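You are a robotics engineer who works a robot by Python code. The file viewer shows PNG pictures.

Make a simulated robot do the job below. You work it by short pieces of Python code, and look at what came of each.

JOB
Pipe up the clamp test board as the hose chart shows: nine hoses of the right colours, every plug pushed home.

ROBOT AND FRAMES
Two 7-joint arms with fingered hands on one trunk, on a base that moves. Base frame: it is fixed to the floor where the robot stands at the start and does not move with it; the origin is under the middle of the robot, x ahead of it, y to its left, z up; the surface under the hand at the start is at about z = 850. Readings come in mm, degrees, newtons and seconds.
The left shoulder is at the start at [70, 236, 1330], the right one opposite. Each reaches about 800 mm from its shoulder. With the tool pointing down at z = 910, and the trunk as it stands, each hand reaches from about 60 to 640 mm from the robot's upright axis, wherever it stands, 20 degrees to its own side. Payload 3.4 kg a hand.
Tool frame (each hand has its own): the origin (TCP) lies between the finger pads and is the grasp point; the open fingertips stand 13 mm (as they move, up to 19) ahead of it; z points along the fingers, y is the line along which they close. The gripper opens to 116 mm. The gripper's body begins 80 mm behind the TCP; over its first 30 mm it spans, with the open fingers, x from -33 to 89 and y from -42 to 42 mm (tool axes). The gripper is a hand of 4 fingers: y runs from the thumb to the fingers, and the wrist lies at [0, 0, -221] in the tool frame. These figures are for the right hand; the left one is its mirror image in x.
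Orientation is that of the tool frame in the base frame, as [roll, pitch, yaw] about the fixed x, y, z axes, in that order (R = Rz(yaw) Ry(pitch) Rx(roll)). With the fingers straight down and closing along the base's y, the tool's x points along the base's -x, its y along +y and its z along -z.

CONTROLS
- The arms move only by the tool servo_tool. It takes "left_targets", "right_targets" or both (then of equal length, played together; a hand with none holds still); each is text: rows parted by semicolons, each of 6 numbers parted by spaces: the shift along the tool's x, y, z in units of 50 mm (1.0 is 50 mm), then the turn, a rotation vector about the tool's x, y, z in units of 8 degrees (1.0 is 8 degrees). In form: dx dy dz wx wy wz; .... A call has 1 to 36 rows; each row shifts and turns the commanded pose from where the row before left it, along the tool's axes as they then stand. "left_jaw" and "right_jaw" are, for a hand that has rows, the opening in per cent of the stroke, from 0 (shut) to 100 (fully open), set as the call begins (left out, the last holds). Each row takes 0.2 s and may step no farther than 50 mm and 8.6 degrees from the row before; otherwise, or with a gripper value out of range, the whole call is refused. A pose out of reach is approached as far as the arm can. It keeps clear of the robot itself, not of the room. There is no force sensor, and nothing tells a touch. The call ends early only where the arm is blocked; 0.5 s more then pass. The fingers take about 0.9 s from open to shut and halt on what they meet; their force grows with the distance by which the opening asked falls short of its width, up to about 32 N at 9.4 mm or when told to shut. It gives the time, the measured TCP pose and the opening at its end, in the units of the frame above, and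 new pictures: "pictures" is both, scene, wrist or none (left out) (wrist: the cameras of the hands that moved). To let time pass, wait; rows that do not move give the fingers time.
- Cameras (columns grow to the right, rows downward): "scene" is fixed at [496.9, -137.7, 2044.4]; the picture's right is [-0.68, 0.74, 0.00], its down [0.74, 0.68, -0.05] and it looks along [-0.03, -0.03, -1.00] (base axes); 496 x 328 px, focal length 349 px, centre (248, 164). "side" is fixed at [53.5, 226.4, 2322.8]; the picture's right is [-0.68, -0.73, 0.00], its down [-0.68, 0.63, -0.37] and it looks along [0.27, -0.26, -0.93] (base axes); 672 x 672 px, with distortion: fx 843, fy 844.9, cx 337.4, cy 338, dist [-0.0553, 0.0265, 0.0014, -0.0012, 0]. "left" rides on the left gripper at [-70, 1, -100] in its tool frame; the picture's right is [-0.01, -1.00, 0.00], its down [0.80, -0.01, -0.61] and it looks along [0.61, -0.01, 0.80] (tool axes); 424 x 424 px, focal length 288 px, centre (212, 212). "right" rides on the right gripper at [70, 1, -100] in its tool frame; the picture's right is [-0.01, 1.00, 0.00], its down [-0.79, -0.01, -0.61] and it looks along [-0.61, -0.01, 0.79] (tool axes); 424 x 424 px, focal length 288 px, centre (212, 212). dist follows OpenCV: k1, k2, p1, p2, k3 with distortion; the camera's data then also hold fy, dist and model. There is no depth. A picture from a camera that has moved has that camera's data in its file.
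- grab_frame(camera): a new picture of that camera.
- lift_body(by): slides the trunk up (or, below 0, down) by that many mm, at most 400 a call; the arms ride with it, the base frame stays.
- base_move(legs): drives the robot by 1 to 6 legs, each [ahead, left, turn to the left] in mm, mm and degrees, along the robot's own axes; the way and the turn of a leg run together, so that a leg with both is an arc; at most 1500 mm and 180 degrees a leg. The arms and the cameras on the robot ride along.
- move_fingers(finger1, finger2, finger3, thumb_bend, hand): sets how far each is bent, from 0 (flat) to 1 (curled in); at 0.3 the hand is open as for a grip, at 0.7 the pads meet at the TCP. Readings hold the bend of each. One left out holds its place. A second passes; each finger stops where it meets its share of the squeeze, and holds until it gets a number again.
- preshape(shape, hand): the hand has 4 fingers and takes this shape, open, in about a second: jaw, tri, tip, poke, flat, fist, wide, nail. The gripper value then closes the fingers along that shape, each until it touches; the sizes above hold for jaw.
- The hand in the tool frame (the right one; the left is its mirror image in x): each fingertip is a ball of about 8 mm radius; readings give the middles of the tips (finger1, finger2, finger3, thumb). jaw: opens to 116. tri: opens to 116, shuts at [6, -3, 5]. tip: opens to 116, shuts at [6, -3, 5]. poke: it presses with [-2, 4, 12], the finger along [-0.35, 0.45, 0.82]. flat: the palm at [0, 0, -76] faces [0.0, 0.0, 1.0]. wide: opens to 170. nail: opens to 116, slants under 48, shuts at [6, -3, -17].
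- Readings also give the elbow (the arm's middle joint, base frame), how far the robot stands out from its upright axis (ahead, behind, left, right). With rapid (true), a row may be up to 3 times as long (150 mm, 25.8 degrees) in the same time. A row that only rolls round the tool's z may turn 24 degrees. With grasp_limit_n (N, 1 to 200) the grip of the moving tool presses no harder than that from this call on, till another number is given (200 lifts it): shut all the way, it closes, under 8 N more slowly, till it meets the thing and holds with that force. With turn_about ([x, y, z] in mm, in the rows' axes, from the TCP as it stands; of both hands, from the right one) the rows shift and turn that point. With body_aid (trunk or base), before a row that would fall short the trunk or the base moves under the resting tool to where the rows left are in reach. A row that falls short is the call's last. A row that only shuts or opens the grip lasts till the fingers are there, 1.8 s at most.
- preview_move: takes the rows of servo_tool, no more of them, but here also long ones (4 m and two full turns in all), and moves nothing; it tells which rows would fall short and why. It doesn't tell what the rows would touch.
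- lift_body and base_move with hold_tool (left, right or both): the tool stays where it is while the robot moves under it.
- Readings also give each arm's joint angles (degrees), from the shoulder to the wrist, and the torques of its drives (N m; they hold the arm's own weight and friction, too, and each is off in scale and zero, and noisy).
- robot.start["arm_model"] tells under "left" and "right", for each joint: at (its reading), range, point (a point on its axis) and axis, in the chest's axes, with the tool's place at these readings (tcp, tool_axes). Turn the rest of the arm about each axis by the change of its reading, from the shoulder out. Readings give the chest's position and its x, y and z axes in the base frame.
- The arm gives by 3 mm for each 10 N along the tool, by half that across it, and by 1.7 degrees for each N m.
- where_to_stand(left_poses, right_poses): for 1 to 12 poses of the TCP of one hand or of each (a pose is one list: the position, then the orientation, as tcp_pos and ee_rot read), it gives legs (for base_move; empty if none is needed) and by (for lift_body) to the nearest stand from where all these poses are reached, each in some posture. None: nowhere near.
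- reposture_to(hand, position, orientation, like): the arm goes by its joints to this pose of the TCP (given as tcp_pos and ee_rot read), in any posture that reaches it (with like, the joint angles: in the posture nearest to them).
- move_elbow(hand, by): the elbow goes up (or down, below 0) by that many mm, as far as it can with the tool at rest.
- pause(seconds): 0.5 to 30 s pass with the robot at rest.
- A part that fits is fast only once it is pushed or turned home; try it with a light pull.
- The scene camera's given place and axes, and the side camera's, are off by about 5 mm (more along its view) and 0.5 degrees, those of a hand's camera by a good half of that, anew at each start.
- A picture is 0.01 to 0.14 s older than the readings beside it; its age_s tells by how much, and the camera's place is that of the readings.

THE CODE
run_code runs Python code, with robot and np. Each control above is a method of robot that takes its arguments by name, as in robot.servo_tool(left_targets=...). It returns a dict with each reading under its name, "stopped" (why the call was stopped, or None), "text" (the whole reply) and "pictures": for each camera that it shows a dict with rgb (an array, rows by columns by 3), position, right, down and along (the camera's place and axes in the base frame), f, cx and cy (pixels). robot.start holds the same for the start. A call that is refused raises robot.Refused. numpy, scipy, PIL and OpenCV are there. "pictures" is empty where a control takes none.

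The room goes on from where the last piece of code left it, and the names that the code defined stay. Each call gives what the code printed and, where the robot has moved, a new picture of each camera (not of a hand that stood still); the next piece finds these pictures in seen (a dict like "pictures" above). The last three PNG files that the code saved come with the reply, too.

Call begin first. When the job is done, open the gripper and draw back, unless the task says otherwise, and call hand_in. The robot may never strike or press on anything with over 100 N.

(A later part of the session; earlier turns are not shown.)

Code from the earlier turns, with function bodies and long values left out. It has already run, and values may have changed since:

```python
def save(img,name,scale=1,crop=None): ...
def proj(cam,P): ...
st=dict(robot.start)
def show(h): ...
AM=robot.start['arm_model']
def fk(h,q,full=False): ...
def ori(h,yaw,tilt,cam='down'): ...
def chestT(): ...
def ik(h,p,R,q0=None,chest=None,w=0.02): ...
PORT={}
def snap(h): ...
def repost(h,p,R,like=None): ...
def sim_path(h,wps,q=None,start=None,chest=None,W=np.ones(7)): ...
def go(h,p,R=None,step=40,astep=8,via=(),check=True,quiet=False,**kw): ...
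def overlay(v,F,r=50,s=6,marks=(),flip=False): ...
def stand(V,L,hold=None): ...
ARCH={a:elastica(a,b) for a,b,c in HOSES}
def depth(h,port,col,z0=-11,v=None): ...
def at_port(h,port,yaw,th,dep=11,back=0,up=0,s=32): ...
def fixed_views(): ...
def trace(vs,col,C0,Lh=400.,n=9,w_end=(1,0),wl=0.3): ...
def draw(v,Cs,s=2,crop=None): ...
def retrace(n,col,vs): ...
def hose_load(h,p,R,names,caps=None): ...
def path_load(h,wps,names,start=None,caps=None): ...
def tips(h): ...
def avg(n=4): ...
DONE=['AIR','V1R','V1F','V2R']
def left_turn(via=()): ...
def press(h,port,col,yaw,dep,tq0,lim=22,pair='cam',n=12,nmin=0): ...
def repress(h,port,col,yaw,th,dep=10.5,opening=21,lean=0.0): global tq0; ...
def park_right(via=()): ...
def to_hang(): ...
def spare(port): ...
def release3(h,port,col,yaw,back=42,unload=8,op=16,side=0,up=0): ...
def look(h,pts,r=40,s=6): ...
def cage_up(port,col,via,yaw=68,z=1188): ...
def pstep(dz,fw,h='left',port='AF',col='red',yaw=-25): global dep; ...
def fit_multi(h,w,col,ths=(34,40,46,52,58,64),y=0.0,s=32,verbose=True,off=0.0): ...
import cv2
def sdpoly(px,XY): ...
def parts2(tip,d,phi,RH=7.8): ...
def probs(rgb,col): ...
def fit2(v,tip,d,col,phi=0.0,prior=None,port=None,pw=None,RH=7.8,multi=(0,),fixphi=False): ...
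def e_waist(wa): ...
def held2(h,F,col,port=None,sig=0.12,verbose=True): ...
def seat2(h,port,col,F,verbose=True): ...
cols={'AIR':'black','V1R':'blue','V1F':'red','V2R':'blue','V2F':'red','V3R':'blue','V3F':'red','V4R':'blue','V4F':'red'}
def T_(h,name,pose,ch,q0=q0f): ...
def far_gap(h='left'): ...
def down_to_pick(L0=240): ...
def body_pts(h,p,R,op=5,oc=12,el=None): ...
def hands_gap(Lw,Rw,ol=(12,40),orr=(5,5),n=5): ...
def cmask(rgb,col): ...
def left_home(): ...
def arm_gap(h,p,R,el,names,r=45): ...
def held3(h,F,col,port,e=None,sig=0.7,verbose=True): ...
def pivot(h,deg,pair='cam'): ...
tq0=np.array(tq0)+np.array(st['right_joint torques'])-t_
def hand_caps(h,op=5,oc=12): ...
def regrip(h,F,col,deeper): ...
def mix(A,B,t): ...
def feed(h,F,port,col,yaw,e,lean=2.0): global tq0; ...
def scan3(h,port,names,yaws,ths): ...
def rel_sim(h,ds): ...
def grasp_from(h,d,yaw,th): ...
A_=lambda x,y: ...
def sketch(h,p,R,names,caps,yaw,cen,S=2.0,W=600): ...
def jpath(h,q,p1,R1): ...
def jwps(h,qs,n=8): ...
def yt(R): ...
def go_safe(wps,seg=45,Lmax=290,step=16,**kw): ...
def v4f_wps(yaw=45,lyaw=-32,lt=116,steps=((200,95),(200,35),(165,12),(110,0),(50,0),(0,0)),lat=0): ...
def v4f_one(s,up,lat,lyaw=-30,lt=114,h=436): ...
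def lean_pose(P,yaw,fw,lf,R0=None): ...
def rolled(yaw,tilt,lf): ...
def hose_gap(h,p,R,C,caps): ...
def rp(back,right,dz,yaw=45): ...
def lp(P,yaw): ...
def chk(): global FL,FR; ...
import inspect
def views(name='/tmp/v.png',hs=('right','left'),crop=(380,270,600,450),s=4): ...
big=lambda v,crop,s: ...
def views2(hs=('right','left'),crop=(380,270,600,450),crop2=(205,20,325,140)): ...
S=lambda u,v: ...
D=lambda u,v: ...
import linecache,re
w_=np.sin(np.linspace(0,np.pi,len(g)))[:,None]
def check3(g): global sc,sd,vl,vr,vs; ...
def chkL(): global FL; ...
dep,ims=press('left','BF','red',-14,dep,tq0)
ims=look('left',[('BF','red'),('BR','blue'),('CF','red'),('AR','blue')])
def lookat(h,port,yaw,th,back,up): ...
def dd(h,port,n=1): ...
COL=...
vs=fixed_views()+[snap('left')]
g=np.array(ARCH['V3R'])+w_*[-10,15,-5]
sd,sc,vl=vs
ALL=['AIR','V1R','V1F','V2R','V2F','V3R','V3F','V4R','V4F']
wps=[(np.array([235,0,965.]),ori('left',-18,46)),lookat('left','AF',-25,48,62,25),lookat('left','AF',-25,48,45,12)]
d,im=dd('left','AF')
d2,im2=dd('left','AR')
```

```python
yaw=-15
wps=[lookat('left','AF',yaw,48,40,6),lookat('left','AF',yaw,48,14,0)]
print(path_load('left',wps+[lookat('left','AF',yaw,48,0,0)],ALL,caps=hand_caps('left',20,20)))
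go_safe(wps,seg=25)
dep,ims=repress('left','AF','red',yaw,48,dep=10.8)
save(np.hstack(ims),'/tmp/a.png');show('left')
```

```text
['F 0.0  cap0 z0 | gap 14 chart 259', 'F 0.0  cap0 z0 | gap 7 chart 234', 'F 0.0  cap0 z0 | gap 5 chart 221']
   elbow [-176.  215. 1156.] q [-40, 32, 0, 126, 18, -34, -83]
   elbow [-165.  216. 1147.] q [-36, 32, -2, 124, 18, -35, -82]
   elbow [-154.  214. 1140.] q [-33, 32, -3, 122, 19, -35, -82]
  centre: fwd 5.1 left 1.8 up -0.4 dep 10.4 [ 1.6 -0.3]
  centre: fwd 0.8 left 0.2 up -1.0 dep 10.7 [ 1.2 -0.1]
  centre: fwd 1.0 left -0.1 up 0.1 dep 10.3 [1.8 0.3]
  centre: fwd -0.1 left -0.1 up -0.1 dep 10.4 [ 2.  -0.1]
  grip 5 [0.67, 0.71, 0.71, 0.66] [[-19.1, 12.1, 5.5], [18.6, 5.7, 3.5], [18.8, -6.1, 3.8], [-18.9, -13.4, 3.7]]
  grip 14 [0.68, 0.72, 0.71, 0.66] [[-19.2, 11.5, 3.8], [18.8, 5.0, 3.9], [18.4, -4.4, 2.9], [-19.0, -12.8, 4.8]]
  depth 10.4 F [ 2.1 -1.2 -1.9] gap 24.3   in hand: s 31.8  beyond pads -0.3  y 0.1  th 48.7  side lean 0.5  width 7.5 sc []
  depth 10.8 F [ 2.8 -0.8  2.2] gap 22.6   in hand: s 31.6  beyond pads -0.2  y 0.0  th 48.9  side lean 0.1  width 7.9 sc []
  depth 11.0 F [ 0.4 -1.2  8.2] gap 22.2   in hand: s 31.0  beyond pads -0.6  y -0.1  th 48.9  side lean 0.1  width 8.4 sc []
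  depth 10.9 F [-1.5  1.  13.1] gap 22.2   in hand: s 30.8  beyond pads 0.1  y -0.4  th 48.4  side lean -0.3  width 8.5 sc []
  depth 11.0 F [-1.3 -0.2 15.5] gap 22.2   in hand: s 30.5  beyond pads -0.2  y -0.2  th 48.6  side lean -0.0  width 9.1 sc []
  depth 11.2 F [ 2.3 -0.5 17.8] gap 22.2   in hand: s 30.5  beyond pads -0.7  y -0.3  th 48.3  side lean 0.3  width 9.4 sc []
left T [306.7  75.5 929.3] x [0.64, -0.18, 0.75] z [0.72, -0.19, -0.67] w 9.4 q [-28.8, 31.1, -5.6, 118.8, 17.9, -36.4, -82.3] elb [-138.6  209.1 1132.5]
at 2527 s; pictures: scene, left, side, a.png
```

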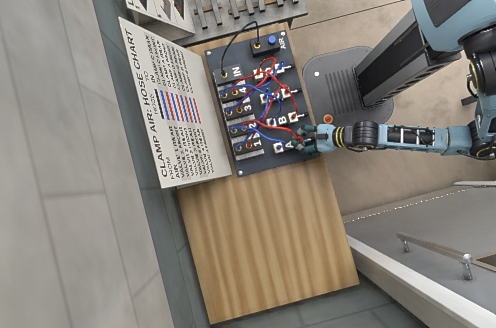

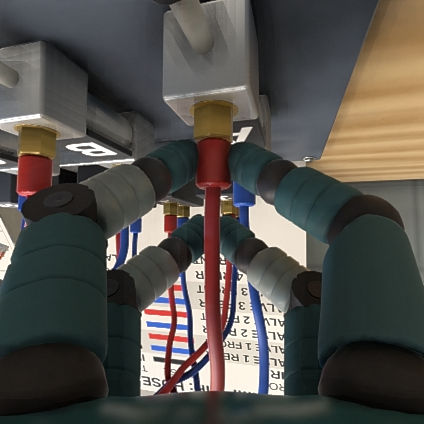

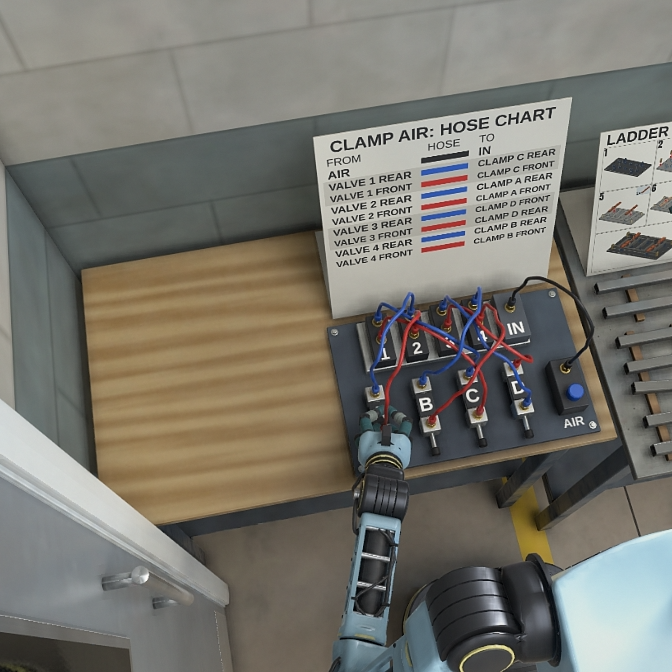

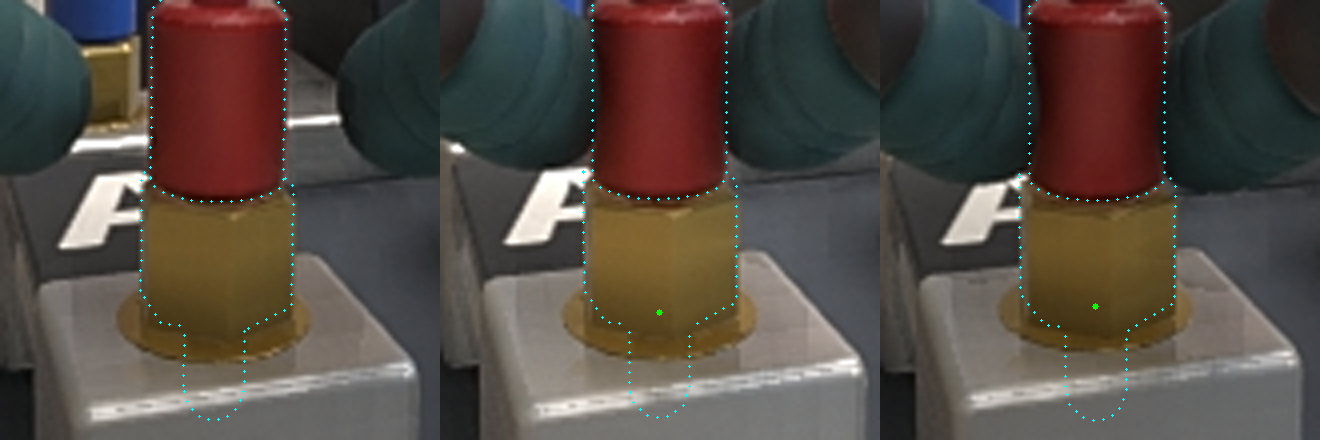

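```python
release3('left','AF','red',yaw,back=48,unload=6,op=22,up=6)
d,im=dd('left','AF');print(d);save(im,'/tmp/a.png');show('left')
```

```text
open [[-18.8, 20.6, 4.0], [18.7, 20.9, 5.5], [19.2, -21.3, 4.9], [-17.6, -19.8, 4.9]]
11.532601745351258
left T [259.8  88.5 939.4] x [0.65, -0.18, 0.74] z [0.71, -0.19, -0.67] w 24.3 q [-42.0, 32.7, 0.6, 126.8, 18.2, -33.3, -81.9] elb [-182.6  219.7 1161.9]
at 2531 s; pictures: scene, left, side, a.png
```

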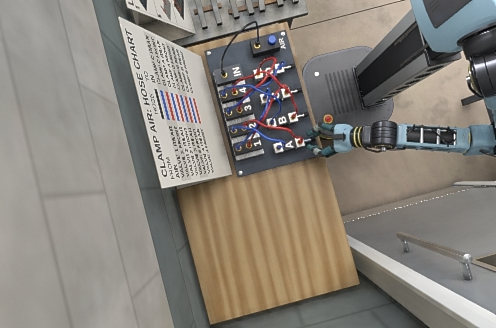

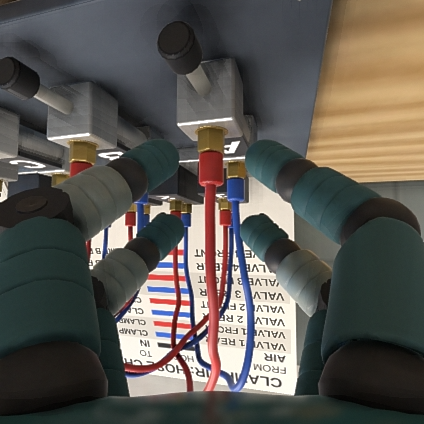

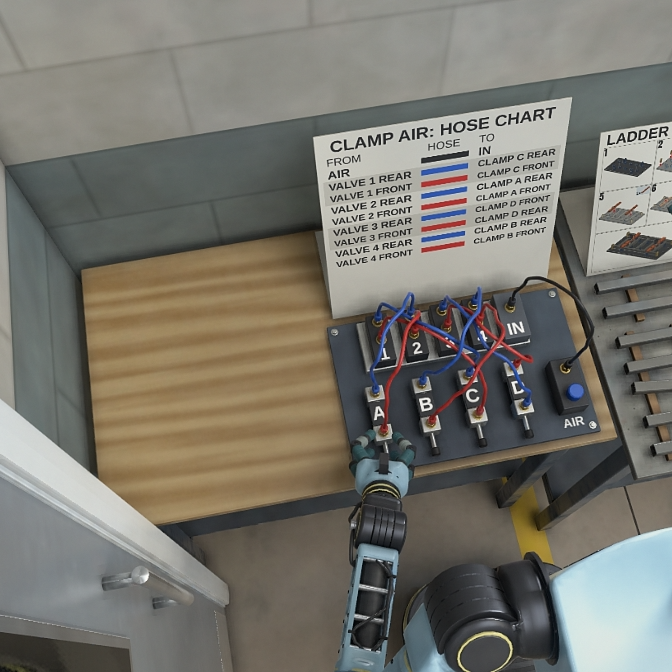

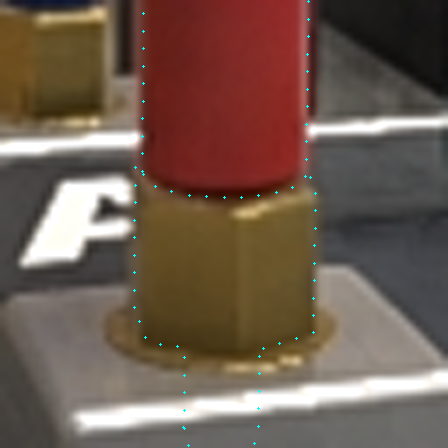

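```python
RES={}
def survey(h,ports):
    v=snap(h);ims=[]
    for pt in ports:
        u=proj(v,PORT[pt]+[0,0,10])
        if not(25<u[0]<399 and 25<u[1]<399): print(pt,'out of view');continue
        d,w,Fs=depth(h,pt,COL[pt],v=v);dist=np.linalg.norm(PORT[pt]-v['position']);print(pt,'%.1f at %.0f mm'%(d,dist));RES.setdefault(pt,[]).append((round(d,1),round(dist)))
        r=int(np.clip(4500/dist,14,40));ims.append(cv2.resize(overlay(w,Fs,r,max(6,int(230/r)),flip=True),(380,380),interpolation=cv2.INTER_AREA))
    return ims
ims=[]
go_safe([(np.array([232,85,962.]),ori('left',-14,47)),(np.array([232,10,965.]),ori('left',-18,45)),(np.array([232,-50,965.]),ori('left',-22,45))],seg=60,step=20)
go('left',*lookat('left','CF',-22,45,55,18),step=15)
ims+=survey('left',['CF','CR'])
go('left',*lookat('left','DF',-30,45,55,18),via=[(np.array([235,-100,965.]),ori('left',-26,45)),(np.array([238,-140,962.]),ori('left',-30,45))],step=20)
ims+=survey('left',['DF','DR','AIR'])
save(np.hstack(ims),'/tmp/a.png');show('left')
```

```text
elbow [-212.  213. 1178.] q [-50, 31, 4, 135, 15, -35, -80]
   elbow [-208.  195. 1165.] q [-46, 26, -2, 137, 10, -41, -82]
   elbow [-199.  176. 1145.] q [-42, 24, -9, 137, 6, -46, -82]
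   elbow [-190.  161. 1135.] q [-39, 21, -14, 136, 1, -48, -82]
   elbow [-184.  151. 1127.] q [-36, 19, -20, 135, -2, -50, -83]
CF 11.5 at 179 mm
  (no ring)
CR 11.1 at 244 mm
DF 11.6 at 177 mm
  (no ring)
DR 12.1 at 239 mm
  (no ring)
AIR 10.6 at 267 mm
left T [ 262.7 -153.9  946.5] x [0.62, -0.35, 0.7] z [0.61, -0.35, -0.71] w 24.3 q [-21.6, 7.3, -32.1, 120.5, -7.9, -53.5, -86.7] elb [-129.1   90.7 1089.3]
at 2539 s; pictures: scene, left, side, a.png
```

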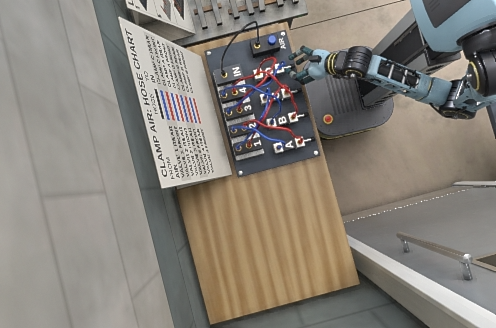

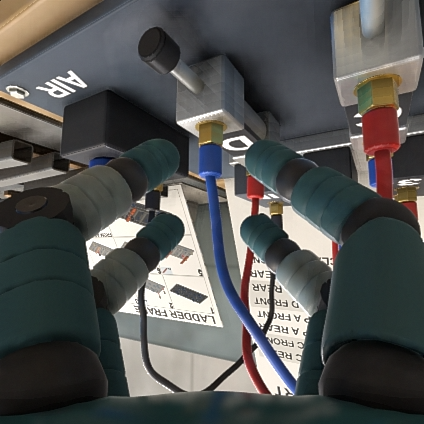

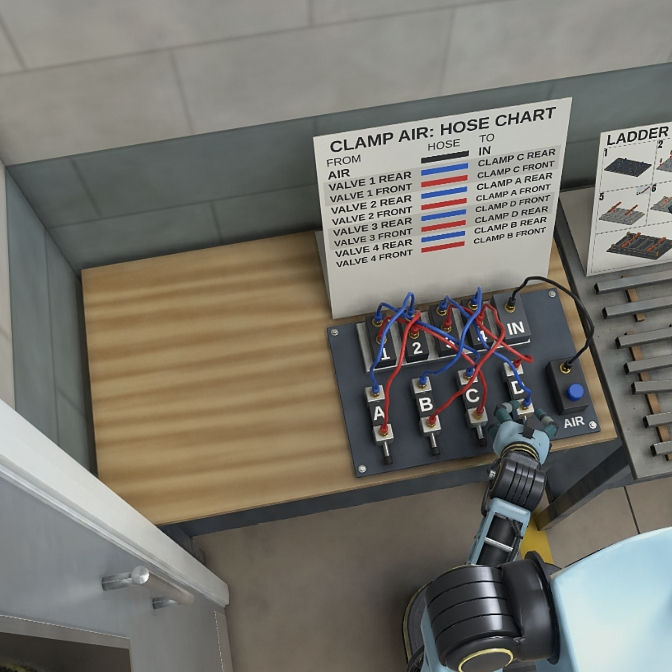

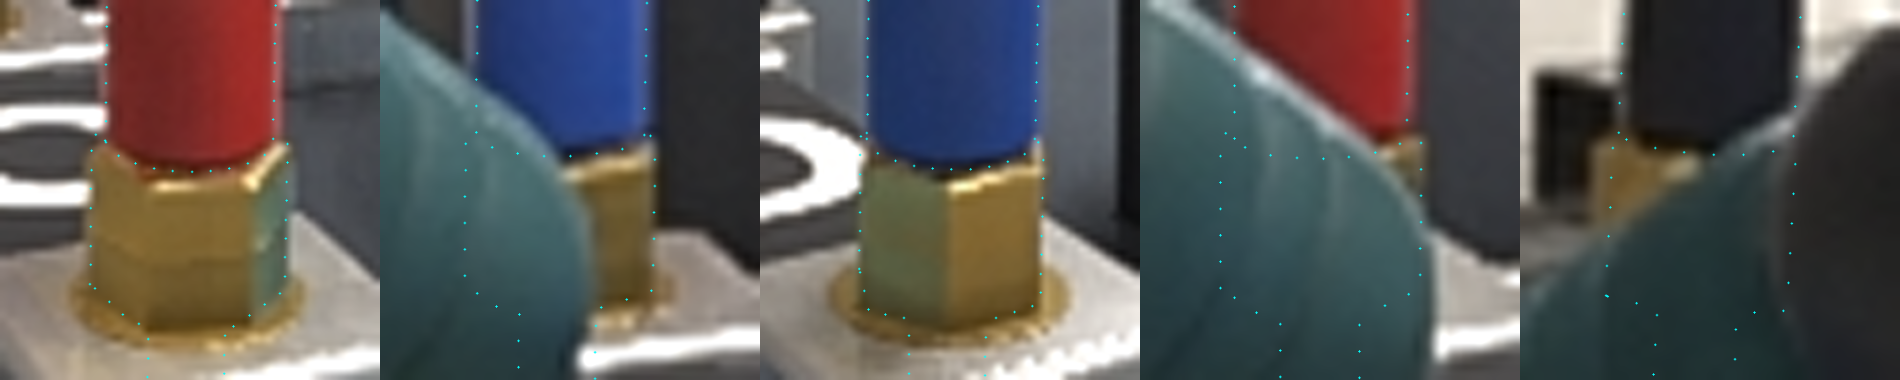

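```python
ims=[]
W=[(np.array([262,-150,985.]),ori('left',-22,47)),(np.array([275,-135,985.]),ori('left',-15,47))]
print(path_load('left',W,ALL,caps=hand_caps('left',21,21)))
go('left',*W[0],step=15);ims+=survey('left',['DR','AIR','CR'])
go('left',[262,-175,985],ori('left',-32,47),step=15);ims+=survey('left',['DR','AIR'])
save(np.hstack(ims[:5]),'/tmp/a.png');show('left')
```

```text
['F 0.0  cap0 z0 | gap 13 chart 267', 'F 0.0  cap0 z0 | gap 4 chart 268']
  (no ring)
DR 11.3 at 254 mm
  (no ring)
AIR 10.6 at 277 mm
CR 11.9 at 244 mm
DR 11.9 at 245 mm
  (no ring)
AIR 10.9 at 266 mm
left T [ 262.4 -175.4  986.4] x [0.58, -0.36, 0.73] z [0.62, -0.39, -0.68] w 24.3 q [-20.8, 5.4, -34.5, 125.0, -8.6, -57.6, -88.6] elb [-127.    78.5 1086.5]
at 2541 s; pictures: scene, left, side, a.png
```

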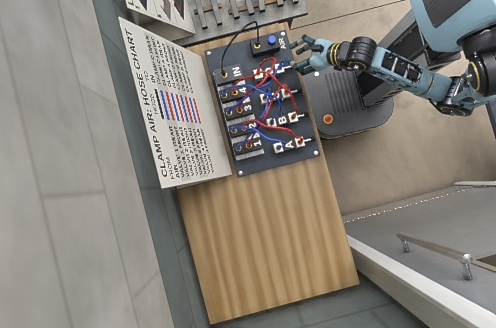

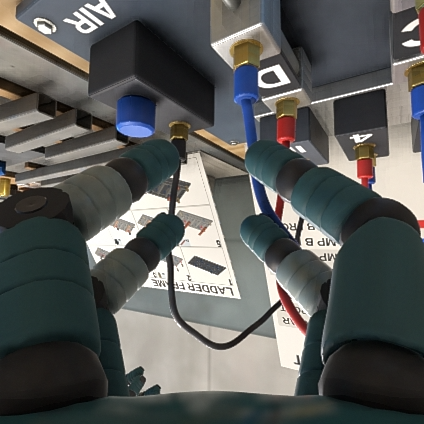

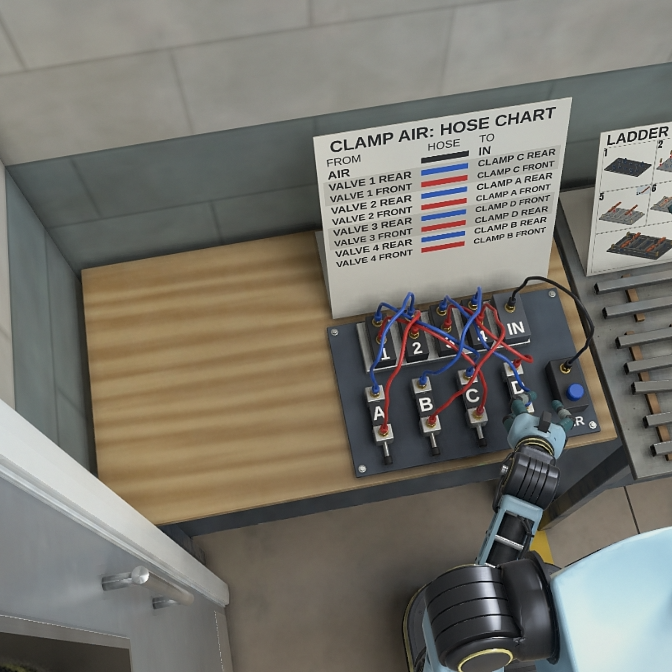

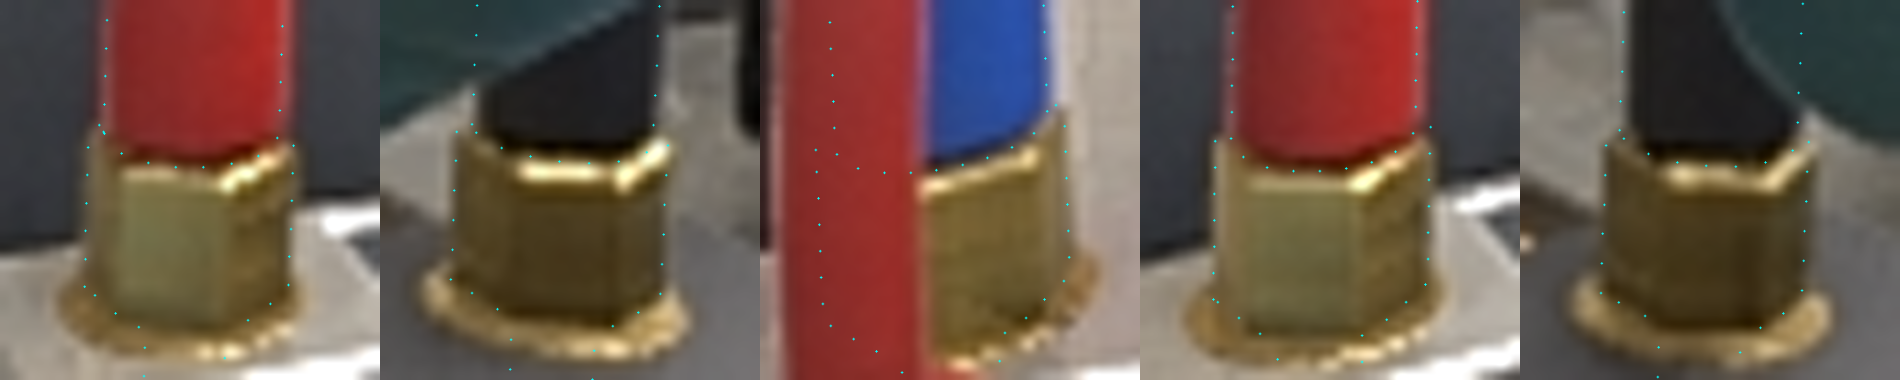

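```python
keys=sorted([k for k in linecache.cache if re.fullmatch(r'code\d+',k)],key=lambda k:int(k[4:]))
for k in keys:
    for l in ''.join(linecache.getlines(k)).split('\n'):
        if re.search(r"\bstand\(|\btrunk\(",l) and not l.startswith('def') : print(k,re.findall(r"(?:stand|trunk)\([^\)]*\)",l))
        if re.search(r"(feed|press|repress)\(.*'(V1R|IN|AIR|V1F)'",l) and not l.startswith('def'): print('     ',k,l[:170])
print(chestT()[0])
```

```text
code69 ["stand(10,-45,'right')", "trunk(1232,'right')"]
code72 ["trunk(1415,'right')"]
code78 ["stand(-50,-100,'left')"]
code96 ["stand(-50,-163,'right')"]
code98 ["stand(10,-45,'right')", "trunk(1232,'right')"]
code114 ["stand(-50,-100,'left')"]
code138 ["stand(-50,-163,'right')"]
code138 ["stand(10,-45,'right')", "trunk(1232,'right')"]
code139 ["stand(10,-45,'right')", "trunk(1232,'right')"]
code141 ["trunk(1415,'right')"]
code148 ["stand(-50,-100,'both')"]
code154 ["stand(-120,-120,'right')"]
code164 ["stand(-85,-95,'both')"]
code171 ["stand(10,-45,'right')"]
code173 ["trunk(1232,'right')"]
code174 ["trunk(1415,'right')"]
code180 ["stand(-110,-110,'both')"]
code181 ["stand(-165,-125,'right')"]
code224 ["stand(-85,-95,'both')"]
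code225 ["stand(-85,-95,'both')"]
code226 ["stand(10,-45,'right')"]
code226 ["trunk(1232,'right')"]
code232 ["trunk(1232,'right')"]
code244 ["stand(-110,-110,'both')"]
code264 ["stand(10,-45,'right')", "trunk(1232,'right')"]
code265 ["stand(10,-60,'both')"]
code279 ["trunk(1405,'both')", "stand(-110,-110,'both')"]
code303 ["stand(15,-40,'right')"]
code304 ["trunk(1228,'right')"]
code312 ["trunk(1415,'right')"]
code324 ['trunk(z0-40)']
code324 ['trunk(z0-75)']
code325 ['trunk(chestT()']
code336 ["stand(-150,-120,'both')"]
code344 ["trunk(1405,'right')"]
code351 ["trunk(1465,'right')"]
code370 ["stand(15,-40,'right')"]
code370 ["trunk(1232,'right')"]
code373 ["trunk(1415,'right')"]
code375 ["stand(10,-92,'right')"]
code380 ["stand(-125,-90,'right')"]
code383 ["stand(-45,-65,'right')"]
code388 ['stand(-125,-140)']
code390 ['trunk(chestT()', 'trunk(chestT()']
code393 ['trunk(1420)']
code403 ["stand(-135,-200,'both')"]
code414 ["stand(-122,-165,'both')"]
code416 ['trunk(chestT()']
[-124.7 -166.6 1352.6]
at 2541 s; pictures: none, as the robot has not moved
```

```python
vs=fixed_views();sd,sc=vs
g=np.array([[463,-70,941],[458,-68,990],[440,-80,1035],[400,-112,1062],[360,-145,1068],[338,-175,1045],[345,-190,1000],[365,-183,960],[373,-176,925]],float)
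ARCH['V3F']=trace(vs,'red',g,w_end=(1,1),n=10)
for n in ['V1R','V1F','V2R','V2F']: retrace(n,cols[n],vs)
save(np.hstack([draw(sc,[ARCH[n] for n in ALL],6,(205,15,335,165)),draw(sd,[ARCH[n] for n in ALL],4,(360,250,610,475))]),'/tmp/b.png')
scan3('left','V1R',[n for n in ALL if n!='V1R'],[-120,-110,-100,-90,-80,-70,-60,-50],[40,48,56])
scan3('right','IN',[n for n in ALL if n!='AIR'],[60,70,80,90,100,110,120],[40,48,56])
scan3('right','AIR',[n for n in ALL if n!='AIR'],[30,45,60,75,90,100],[40,48,56])
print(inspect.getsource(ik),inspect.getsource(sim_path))
print([j['range'] for j in robot.start['arm_model']['left']['joints']] if 'joints' in robot.start['arm_model']['left'] else robot.start['arm_model']['left'].keys())
```

```text
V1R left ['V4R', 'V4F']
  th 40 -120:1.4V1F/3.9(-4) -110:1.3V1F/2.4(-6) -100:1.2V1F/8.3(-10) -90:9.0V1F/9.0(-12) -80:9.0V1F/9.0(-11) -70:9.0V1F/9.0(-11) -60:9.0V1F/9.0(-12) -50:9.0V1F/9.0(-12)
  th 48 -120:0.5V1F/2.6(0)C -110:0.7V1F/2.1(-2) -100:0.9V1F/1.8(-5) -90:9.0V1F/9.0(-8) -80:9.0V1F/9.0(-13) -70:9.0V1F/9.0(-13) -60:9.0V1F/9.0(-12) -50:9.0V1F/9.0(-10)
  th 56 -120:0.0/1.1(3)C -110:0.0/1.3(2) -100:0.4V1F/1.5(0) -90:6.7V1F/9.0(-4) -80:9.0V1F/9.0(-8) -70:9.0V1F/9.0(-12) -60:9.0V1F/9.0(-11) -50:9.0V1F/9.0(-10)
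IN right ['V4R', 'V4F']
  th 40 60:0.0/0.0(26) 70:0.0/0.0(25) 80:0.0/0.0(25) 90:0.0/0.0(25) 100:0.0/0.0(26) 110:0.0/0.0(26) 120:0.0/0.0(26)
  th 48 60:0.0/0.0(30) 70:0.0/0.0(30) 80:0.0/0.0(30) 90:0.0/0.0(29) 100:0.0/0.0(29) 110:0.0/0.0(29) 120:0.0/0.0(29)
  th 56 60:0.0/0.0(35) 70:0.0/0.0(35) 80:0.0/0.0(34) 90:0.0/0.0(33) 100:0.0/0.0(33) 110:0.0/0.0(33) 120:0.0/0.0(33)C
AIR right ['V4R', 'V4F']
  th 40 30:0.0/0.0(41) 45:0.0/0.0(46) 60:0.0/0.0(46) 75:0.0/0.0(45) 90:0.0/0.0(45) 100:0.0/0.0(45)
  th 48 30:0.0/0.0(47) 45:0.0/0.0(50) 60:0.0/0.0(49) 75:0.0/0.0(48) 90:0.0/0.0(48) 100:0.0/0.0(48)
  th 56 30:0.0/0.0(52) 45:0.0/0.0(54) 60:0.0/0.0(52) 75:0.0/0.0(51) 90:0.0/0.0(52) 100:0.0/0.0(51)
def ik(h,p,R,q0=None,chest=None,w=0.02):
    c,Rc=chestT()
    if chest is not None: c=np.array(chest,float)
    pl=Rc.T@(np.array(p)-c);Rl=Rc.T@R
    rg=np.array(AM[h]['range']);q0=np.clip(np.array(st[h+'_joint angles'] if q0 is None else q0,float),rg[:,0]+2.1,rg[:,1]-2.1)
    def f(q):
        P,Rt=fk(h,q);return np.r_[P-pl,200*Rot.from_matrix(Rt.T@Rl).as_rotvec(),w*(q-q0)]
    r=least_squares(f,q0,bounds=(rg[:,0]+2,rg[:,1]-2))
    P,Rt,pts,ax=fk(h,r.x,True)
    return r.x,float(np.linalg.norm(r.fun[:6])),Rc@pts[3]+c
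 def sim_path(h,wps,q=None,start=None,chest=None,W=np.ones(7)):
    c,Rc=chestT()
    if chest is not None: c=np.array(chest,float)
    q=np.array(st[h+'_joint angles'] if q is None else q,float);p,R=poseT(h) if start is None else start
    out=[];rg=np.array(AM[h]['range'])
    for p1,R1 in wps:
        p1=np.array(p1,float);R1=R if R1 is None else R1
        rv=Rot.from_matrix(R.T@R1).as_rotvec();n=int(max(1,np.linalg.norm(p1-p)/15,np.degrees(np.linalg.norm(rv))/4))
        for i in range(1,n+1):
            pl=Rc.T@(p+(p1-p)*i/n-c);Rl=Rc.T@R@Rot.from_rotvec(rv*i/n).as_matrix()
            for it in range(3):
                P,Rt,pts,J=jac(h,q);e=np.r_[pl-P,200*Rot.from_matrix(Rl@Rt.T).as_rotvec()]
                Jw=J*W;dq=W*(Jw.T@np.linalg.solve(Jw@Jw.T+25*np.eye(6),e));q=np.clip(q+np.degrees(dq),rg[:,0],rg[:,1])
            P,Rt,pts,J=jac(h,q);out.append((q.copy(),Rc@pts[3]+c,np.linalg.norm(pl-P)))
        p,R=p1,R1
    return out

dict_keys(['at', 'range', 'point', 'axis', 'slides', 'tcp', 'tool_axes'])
at 2541 s; pictures: b.png
```

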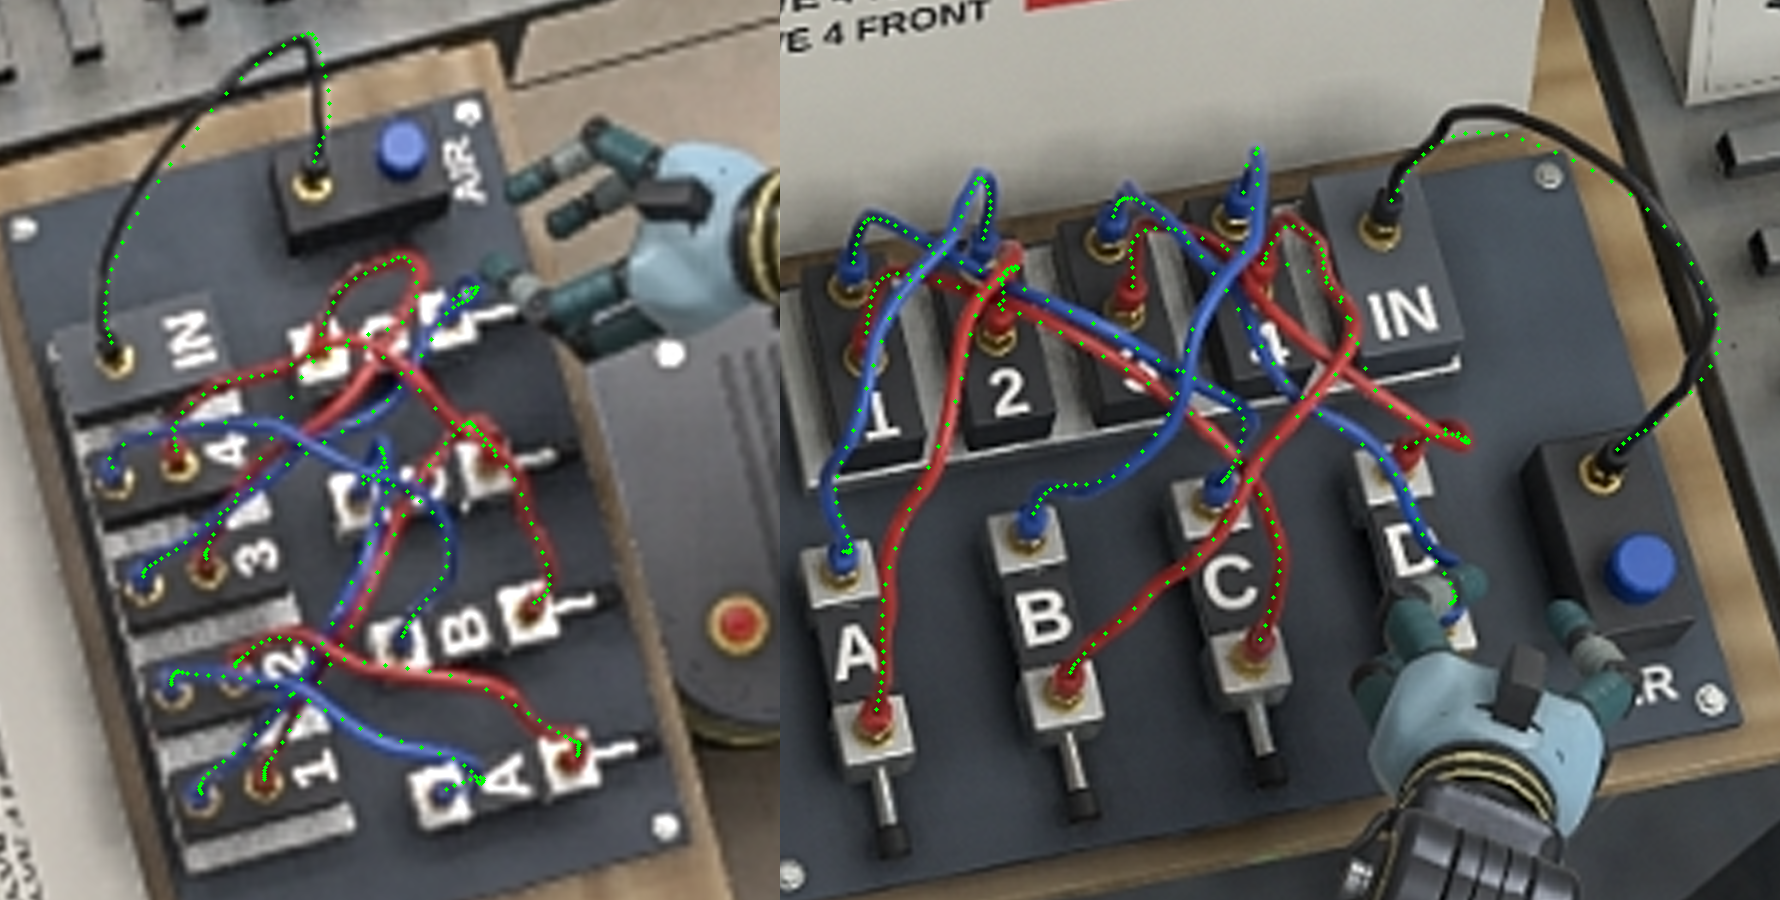

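```python
print(AM['left']['range']);print(AM['right']['range'])
rng=np.random.default_rng(0)
def sols(h,p,R,chest,n=30):
    rg=np.array(AM[h]['range']);out=[]
    for i in range(n):
        q,e,el=ik(h,p,R,rng.uniform(rg[:,0]+3,rg[:,1]-3),chest,w=0.001)
        if e<2: out.append((q,el,np.minimum(q-rg[:,0],rg[:,1]-q).min()))
    out.sort(key=lambda x:-x[2]);return out
p,R=at_port('left','V1R',-108,55)
for ch in [(10,-92,1352),(10,-50,1352),(10,-50,1280),(10,-92,1420)]:
    print('V1R',ch)
    for q,el,m in sols('left',p,R,ch)[:6]: print('   ',np.round(q).astype(int).tolist(),np.round(el).astype(int).tolist(),round(m))
```

```text
[[-66.0, 170.0], [-23.0, 147.0], [-147.0, 147.0], [2.0, 144.0], [-164.0, 164.0], [-115.0, 115.0], [-172.0, 172.0]]
[[-66.0, 170.0], [-23.0, 147.0], [-147.0, 147.0], [2.0, 144.0], [-164.0, 164.0], [-115.0, 115.0], [-172.0, 172.0]]
V1R (10, -92, 1352)
    [61, 34, -93, 48, -37, 73, -26] [294, 268, 1233] 42
    [56, 33, -81, 48, -47, 76, -23] [286, 267, 1219] 39
    [73, 30, -124, 48, -10, 69, -36] [315, 256, 1266] 23
    [36, 19, -22, 48, -99, 96, -17] [256, 221, 1156] 19
    [34, 14, -10, 48, -111, 101, -18] [254, 201, 1148] 14
    [34, 7, 4, 48, -125, 106, -21] [255, 178, 1144] 9
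V1R (10, -50, 1352)
    [61, 30, -92, 51, -39, 69, -22] [299, 297, 1229] 46
    [57, 30, -84, 51, -46, 71, -20] [293, 296, 1219] 44
    [46, 27, -60, 51, -67, 79, -15] [276, 287, 1188] 36
    [43, 25, -51, 51, -75, 82, -14] [270, 280, 1178] 33
    [61, 30, -93, 50, 142, -69, 158] [300, 296, 1230] 14
    [58, 30, -86, 50, 136, -71, 160] [295, 296, 1221] 12
V1R (10, -50, 1280)
    [68, 39, -93, 67, -39, 68, -12] [295, 333, 1195] 47
    [62, 39, -83, 67, -48, 71, -9] [288, 333, 1177] 44
    [60, 39, -79, 67, -51, 72, -7] [285, 332, 1170] 43
    [53, 37, -66, 67, -60, 76, -4] [276, 327, 1149] 39
    [50, 36, -60, 67, -65, 78, -3] [272, 323, 1139] 37
    [49, 35, -58, 67, -66, 79, -3] [270, 321, 1135] 36
V1R (10, -92, 1420)
at 2541 s; pictures: none, as the robot has not moved
```

```python
W1=[(np.array([232,-150,980.]),ori('left',-28,46)),(np.array([230,-50,975.]),ori('left',-18,47)),(np.array([230,90,985.]),ori('left',-8,48)),(np.array([262,175,1010.]),ori('left',0,48)),(np.array([340,200,1060.]),ori('left',0,45)),(np.array([400,200,1100.]),ori('left',0,45))]
print(path_load('left',W1,ALL,caps=hand_caps('left',21,21)))
o=sim_path('left',W1)
for q,e,err in o[::5]+o[-1:]: print(np.round(q).astype(int).tolist(),np.round(e).astype(int).tolist(),round(err,1))
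qs=o[-1][0]
def jpath(h,q0,q1,n=8,chest=None):
    c,Rc=chestT();c=c if chest is None else np.array(chest,float)
    for t in np.linspace(0,1,n+1):
        q=np.array(q0)*(1-t)+np.array(q1)*t;P,Rt,pts,ax=fk(h,q,True);p=Rc@P+c;R=Rc@Rt
        w,md,ch=hose_load(h,p,R,ALL,hand_caps(h,21,21))
        print('  t%.2f'%t,'tcp',np.round(p).astype(int).tolist(),'z',np.round(R[:,2],2).tolist(),'elbow',np.round(Rc@pts[3]+c).astype(int).tolist(),'gap %.0f'%md)
for P1,y in [((380,180,1130),-50),((370,170,1130),-70)]:
    q,e,el=ik('left',np.array(P1,float),ori('left',y,52),[35,30,-60,90,-50,50,-20]);print(P1,y,np.round(q).astype(int).tolist(),round(e,1),np.round(el))
    jpath('left',qs,q)
```

```text
['F 0.0  cap0 z0 | gap 9 chart 284', 'F 0.0  cap0 z0 | gap 38 chart 303', 'F 0.0  cap0 z0 | gap 35 chart 306', 'F 0.0  cap0 z0 | gap 45 chart 294', 'F 0.0  cap0 z0 | gap 71 chart 239', 'F 0.0  cap0 z0 | gap 77 chart 198']
[-24, 6, -34, 127, -11, -57, -87] [-144, 83, 1093] 0.0
[-35, 13, -25, 134, -11, -51, -82] [-188, 119, 1118] 0.0
[-42, 19, -12, 138, -3, -46, -78] [-209, 155, 1142] 0.0
[-49, 25, 2, 140, 7, -41, -75] [-222, 189, 1170] 0.0
[-49, 30, 14, 138, 17, -42, -73] [-210, 215, 1180] 0.0
[-38, 40, 19, 133, 28, -52, -70] [-157, 252, 1175] 0.0
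[-17, 50, 12, 124, 37, -61, -67] [-75, 284, 1182] 0.0
[-6, 53, 6, 120, 39, -64, -67] [-40, 288, 1188] 0.0
(380, 180, 1130) -50 [-11, 74, 7, 100, -65, 53, 34] 0.0 [ -36.  333. 1279.]
  t0.00 tcp [400, 200, 1100] z [0.71, -0.0, -0.71] elbow [-40, 288, 1188] gap 78
  t0.12 tcp [441, 237, 1148] z [0.87, 0.1, -0.48] elbow [-41, 296, 1198] gap 99
  t0.25 tcp [466, 252, 1202] z [0.97, 0.11, -0.23] elbow [-41, 303, 1209] gap 99
  t0.38 tcp [476, 243, 1247] z [1.0, 0.0, -0.02] elbow [-41, 309, 1220] gap 99
  t0.50 tcp [475, 216, 1272] z [0.98, -0.18, 0.09] elbow [-40, 315, 1231] gap 99
  t0.62 tcp [464, 183, 1268] z [0.92, -0.4, 0.06] elbow [-40, 321, 1243] gap 99
  t0.75 tcp [444, 159, 1237] z [0.82, -0.57, -0.09] elbow [-39, 325, 1255] gap 99
  t0.88 tcp [416, 155, 1187] z [0.68, -0.65, -0.34] elbow [-38, 330, 1267] gap 99
  t1.00 tcp [380, 180, 1130] z [0.51, -0.6, -0.62] elbow [-36, 333, 1279] gap 95
(370, 170, 1130) -70 [43, 80, -52, 87, -45, 65, 9] 0.0 [   9.  334. 1315.]
  t0.00 tcp [400, 200, 1100] z [0.71, -0.0, -0.71] elbow [-40, 288, 1188] gap 78
  t0.12 tcp [456, 204, 1147] z [0.88, 0.02, -0.48] elbow [-22, 295, 1200] gap 99
  t0.25 tcp [493, 194, 1198] z [0.97, -0.04, -0.24] elbow [-8, 302, 1215] gap 99
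  t0.38 tcp [510, 170, 1239] z [0.98, -0.18, -0.05] elbow [4, 308, 1231] gap 99
  t0.50 tcp [508, 140, 1259] z [0.92, -0.38, 0.04] elbow [12, 314, 1248] gap 99
  t0.62 tcp [491, 114, 1253] z [0.81, -0.59, 0.01] elbow [16, 320, 1266] gap 99
  t0.75 tcp [462, 106, 1222] z [0.66, -0.74, -0.14] elbow [17, 325, 1283] gap 99
  t0.88 tcp [422, 124, 1176] z [0.48, -0.79, -0.37] elbow [15, 330, 1299] gap 78
  t1.00 tcp [370, 170, 1130] z [0.27, -0.74, -0.62] elbow [9, 334, 1315] gap 93
at 2541 s; pictures: none, as the robot has not moved
```

```python
for P1,y,th in [((390,140,1150),-60,52),((400,130,1150),-75,52)]:
    print(P1,y)
    S_=[s for s in sols('left',np.array(P1,float),ori('left',y,th),chestT()[0],60) if s[0][5]>0]
    S_.sort(key=lambda s:s[1][1])
    for q,el,m in S_[::max(1,len(S_)//10)]: print('   ',np.round(q).astype(int).tolist(),np.round(el).astype(int).tolist(),round(m))
print('start')
S_=[s for s in sols('left',np.array([400,200,1100.]),ori('left',0,45),chestT()[0],60) if s[0][5]<0];S_.sort(key=lambda s:s[1][1])
for q,el,m in S_[::max(1,len(S_)//10)]: print('   ',np.round(q).astype(int).tolist(),np.round(el).astype(int).tolist(),round(m))
```

```text
(390, 140, 1150) -60
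    [95, -17, 107, 97, 122, 113, -46] [213, 12, 1369] 2
    [128, 8, 145, 97, 82, 76, -53] [170, 121, 1502] 2
    [128, 8, 145, 97, 82, 76, -53] [170, 121, 1502] 2
    [26, 15, 29, 97, -122, 113, 29] [82, 152, 1129] 2
    [-34, 129, -6, 97, 23, 43, -25] [66, 282, 1478] 18
    [-33, 123, -1, 97, 12, 41, -17] [53, 298, 1461] 24
    [-33, 117, 4, 97, 0, 40, -8] [41, 311, 1441] 30
    [-34, 114, 7, 97, -5, 41, -4] [36, 316, 1432] 32
    [128, 80, -145, 97, -32, 45, 14] [14, 334, 1375] 2
    [40, 82, -47, 97, -52, 53, 26] [3, 336, 1319] 47
    [43, 82, -50, 97, -51, 52, 25] [3, 336, 1322] 47
    [110, 83, -123, 97, -39, 47, 18] [10, 336, 1358] 24
    [91, 84, -103, 97, -42, 48, 21] [8, 337, 1348] 44
(400, 130, 1150) -75
    [121, 9, 145, 82, 75, 86, -52] [188, 122, 1471] 2
    [121, 9, 145, 82, 75, 86, -52] [188, 122, 1471] 2
    [32, 25, 18, 82, -110, 113, 21] [100, 189, 1160] 2
    [29, 47, -4, 82, -84, 93, 23] [64, 265, 1201] 22
    [31, 55, -15, 82, -74, 85, 22] [56, 288, 1229] 30
    [36, 62, -28, 82, -65, 79, 19] [51, 303, 1256] 36
    [38, 64, -31, 82, -63, 77, 19] [51, 306, 1263] 38
    [44, 67, -41, 82, -58, 74, 17] [50, 312, 1280] 41
    [52, 70, -52, 82, -53, 71, 15] [51, 316, 1295] 44
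    [103, 71, -119, 82, -28, 61, 2] [61, 318, 1365] 28
    [61, 72, -65, 82, -48, 69, 12] [52, 319, 1310] 46
    [63, 72, -67, 82, -47, 68, 12] [52, 319, 1313] 47
start
    [120, -21, 139, 120, -43, -55, 150] [182, -15, 1464] 2
    [126, -14, 145, 120, -44, -50, 142] [177, 16, 1491] 2
    [14, -6, 30, 120, 10, -89, -118] [33, 52, 1093] 17
    [-1, 30, 14, 120, 31, -77, -85] [-28, 210, 1118] 24
    [-34, 145, -12, 120, -13, -22, 66] [94, 228, 1521] 2
    [-4, 44, 9, 120, 36, -69, -74] [-38, 261, 1157] 24
    [-29, 107, 4, 120, 38, -31, -16] [14, 329, 1409] 24
    [20, 86, -37, 120, 44, -43, -38] [-17, 340, 1329] 24
    [49, 88, -67, 120, 43, -42, -36] [-15, 341, 1337] 24
    [54, 88, -72, 120, 43, -42, -36] [-15, 341, 1338] 24
at 2541 s; pictures: none, as the robot has not moved
```

```python
W1[-1]=(np.array([410,200,1140.]),ori('left',0,48))
go_safe(W1,seg=60,step=20,Lmax=270)
show('left')
qe,e,el=ik('left',np.array([400,130,1155.]),ori('left',-75,52),[30,50,-8,82,-80,90,22]);print(np.round(qe),e,el)
jpath('left',st['left_joint angles'],qe)
```

```text
elbow [-166.   96. 1105.] q [-30, 8, -34, 130, -14, -54, -85]
   elbow [-187.  112. 1114.] q [-35, 12, -27, 134, -12, -52, -83]
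   elbow [-195.  134. 1129.] q [-39, 15, -20, 136, -9, -49, -79]
   elbow [-211.  158. 1145.] q [-43, 20, -12, 139, -3, -46, -78]
   elbow [-218.  177. 1158.] q [-48, 23, -4, 140, 1, -43, -75]
   elbow [-224.  197. 1178.] q [-52, 27, 6, 140, 10, -39, -74]
   elbow [-215.  212. 1184.] q [-51, 30, 12, 139, 14, -41, -72]
   elbow [-205.  225. 1183.] q [-50, 33, 19, 137, 22, -43, -71]
   elbow [-157.  255. 1181.] q [-40, 40, 20, 134, 28, -51, -69]
   elbow [-112.  270. 1180.] q [-29, 47, 18, 129, 34, -58, -68]
   elbow [ -72.  289. 1190.] q [-18, 52, 15, 127, 39, -62, -66]
   lowered [ -75.  270. 1167.]
   elbow [ -31.  274. 1172.] q [-2, 48, 10, 122, 39, -70, -70]
   lowered [ -22.  256. 1156.]
left T [ 410.6  199.8 1139.3] x [0.67, 0.0, 0.74] z [0.74, 0.0, -0.67] w 24.3 q [-0.7, 42.2, 11.6, 122.3, 36.9, -73.5, -75.0] elb [ -22.4  255.8 1155.8]
[ 29.  51.  -8.  83. -80.  90.  24.] 0.0005249985679276921 [  61.5  276.4 1211. ]
  t0.00 tcp [408, 201, 1140] z [0.74, 0.0, -0.67] elbow [-24, 256, 1152] gap 99
  t0.12 tcp [467, 239, 1211] z [0.93, 0.13, -0.34] elbow [-11, 259, 1157] gap 99
  t0.25 tcp [497, 250, 1289] z [0.99, 0.14, 0.02] elbow [2, 262, 1162] gap 99
  t0.38 tcp [504, 228, 1353] z [0.95, -0.01, 0.32] elbow [13, 264, 1169] gap 99
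  t0.50 tcp [497, 181, 1382] z [0.85, -0.28, 0.45] elbow [25, 267, 1176] gap 99
  t0.62 tcp [484, 127, 1366] z [0.73, -0.58, 0.37] elbow [35, 269, 1184] gap 99
  t0.75 tcp [466, 91, 1310] z [0.59, -0.8, 0.11] elbow [45, 272, 1192] gap 99
  t0.88 tcp [440, 91, 1230] z [0.42, -0.87, -0.26] elbow [53, 274, 1202] gap 99
  t1.00 tcp [400, 130, 1155] z [0.2, -0.76, -0.62] elbow [62, 276, 1211] gap 74
at 2557 s; pictures: scene, left, side
```

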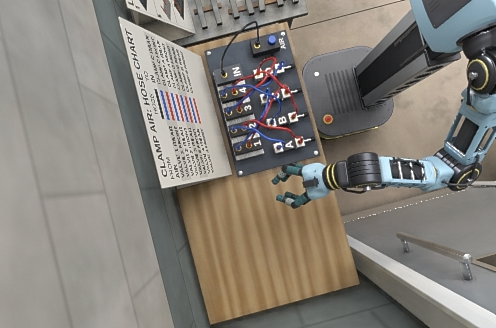

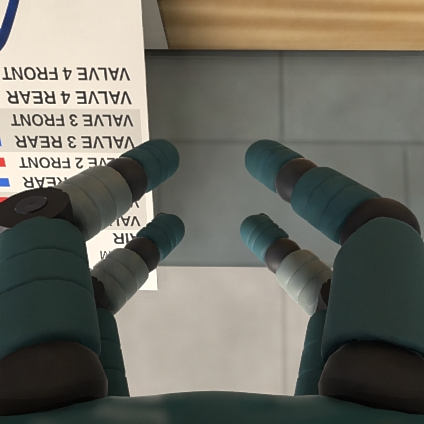

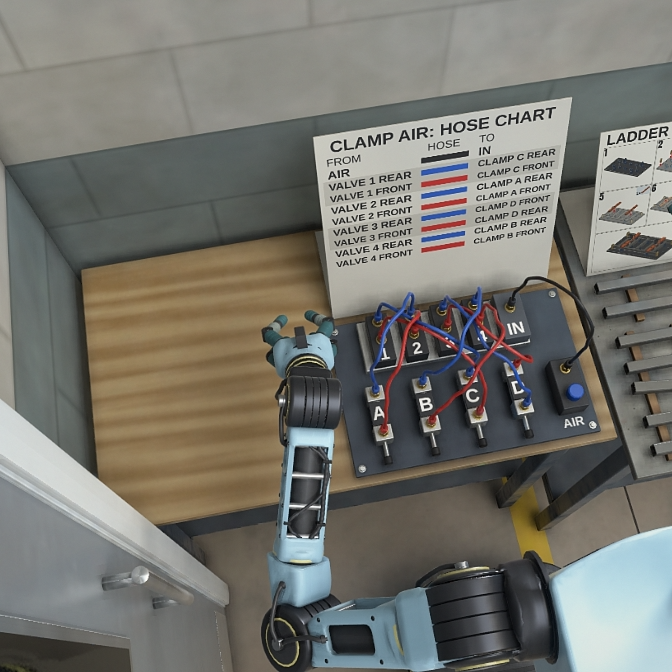

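```python
q0_=np.array(st['left_joint angles'],float);c_,Rc_=chestT()
for t in (0.25,0.65,1.0):
    q=q0_*(1-t)+qe*t;P,Rt=fk('left',q)
    r=repost('left',Rc_@P+c_,Rc_@Rt,like=q);print(r.get('stopped'),np.round(q))
    if r.get('stopped') or np.abs(np.array(st['left_joint angles'])-q).max()>15: break
```

```text
left T [ 497.1  249.5 1288.1] x [-0.03, 0.06, 1.0] z [0.99, 0.14, 0.02] w 24.3 q [6.1, 44.9, 7.1, 113.0, 7.8, -32.9, -49.4] elb [  -1.5  263.4 1166.2]
None [  7.  44.   7. 112.   8. -33. -50.]
left T [ 480.3  118.2 1357.1] x [-0.48, -0.08, 0.87] z [0.7, -0.63, 0.33] w 24.2 q [17.8, 48.4, -0.7, 97.3, -37.4, 32.4, -11.8] elb [  33.3  273.1 1185.5]
None [ 19.  48.  -1.  97. -39.  33. -11.]
left T [ 400.1  130.4 1155.2] x [0.16, -0.59, 0.79] z [0.2, -0.76, -0.61] w 24.2 q [28.4, 50.4, -6.5, 83.4, -79.9, 90.7, 24.2] elb [  58.5  277.  1213.3]
None [ 29.  51.  -8.  83. -80.  90.  24.]
at 2562 s; pictures: scene, left, side
```

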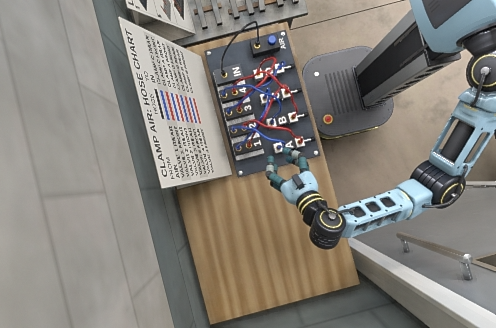

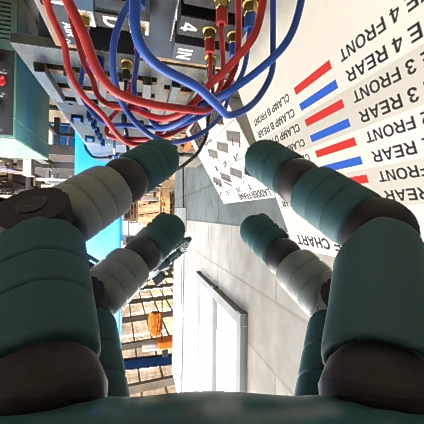

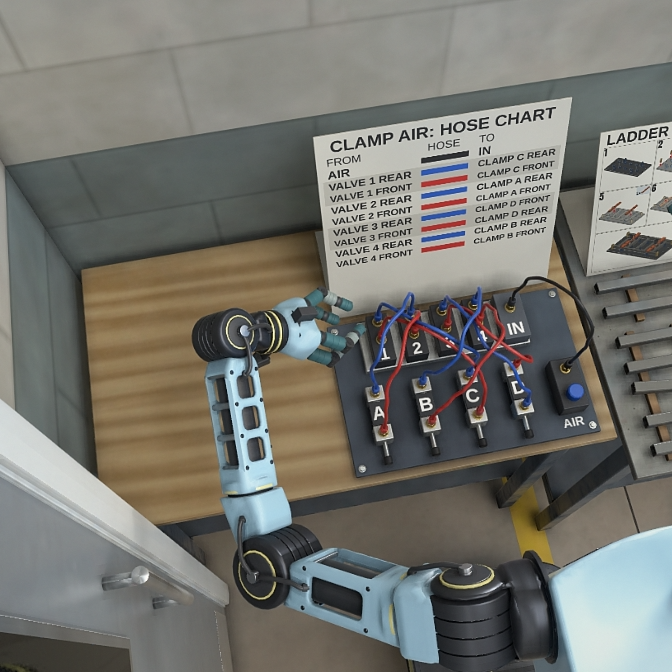

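```python
stand(-52,-160,'right');show('left');show('right')
stand(5,-98,'right');show('left');show('right')
```

```text
stand [ -53.2 -159.2 1352.4]
left T [ 468.1  137.9 1155.7] x [0.16, -0.59, 0.79] z [0.2, -0.76, -0.61] w 24.2 q [28.4, 50.4, -6.5, 83.4, -79.9, 90.7, 24.2] elb [ 128.7  281.6 1207.7]
right T [ 469.1 -408.8 1207. ] x [-0.51, -0.43, -0.75] z [0.57, 0.48, -0.67] w 10.0 q [22.9, 62.1, -10.7, 117.2, -100.3, 65.9, 81.0] elb [  87.2 -634.3 1238.4]
stand [   5.5  -99.  1352.7]
left T [ 528.3  196.7 1156.1] x [0.16, -0.59, 0.79] z [0.2, -0.76, -0.61] w 24.2 q [28.5, 50.4, -6.6, 83.3, -79.9, 90.8, 24.2] elb [ 190.6  342.8 1208.6]
right T [ 469.2 -411.6 1208.1] x [-0.51, -0.42, -0.75] z [0.57, 0.48, -0.67] w 10.0 q [-10.7, 62.4, 25.7, 123.1, -91.0, 69.4, 70.5] elb [  65.8 -583.9 1233.8]
at 2567 s; pictures: scene, left, side
```

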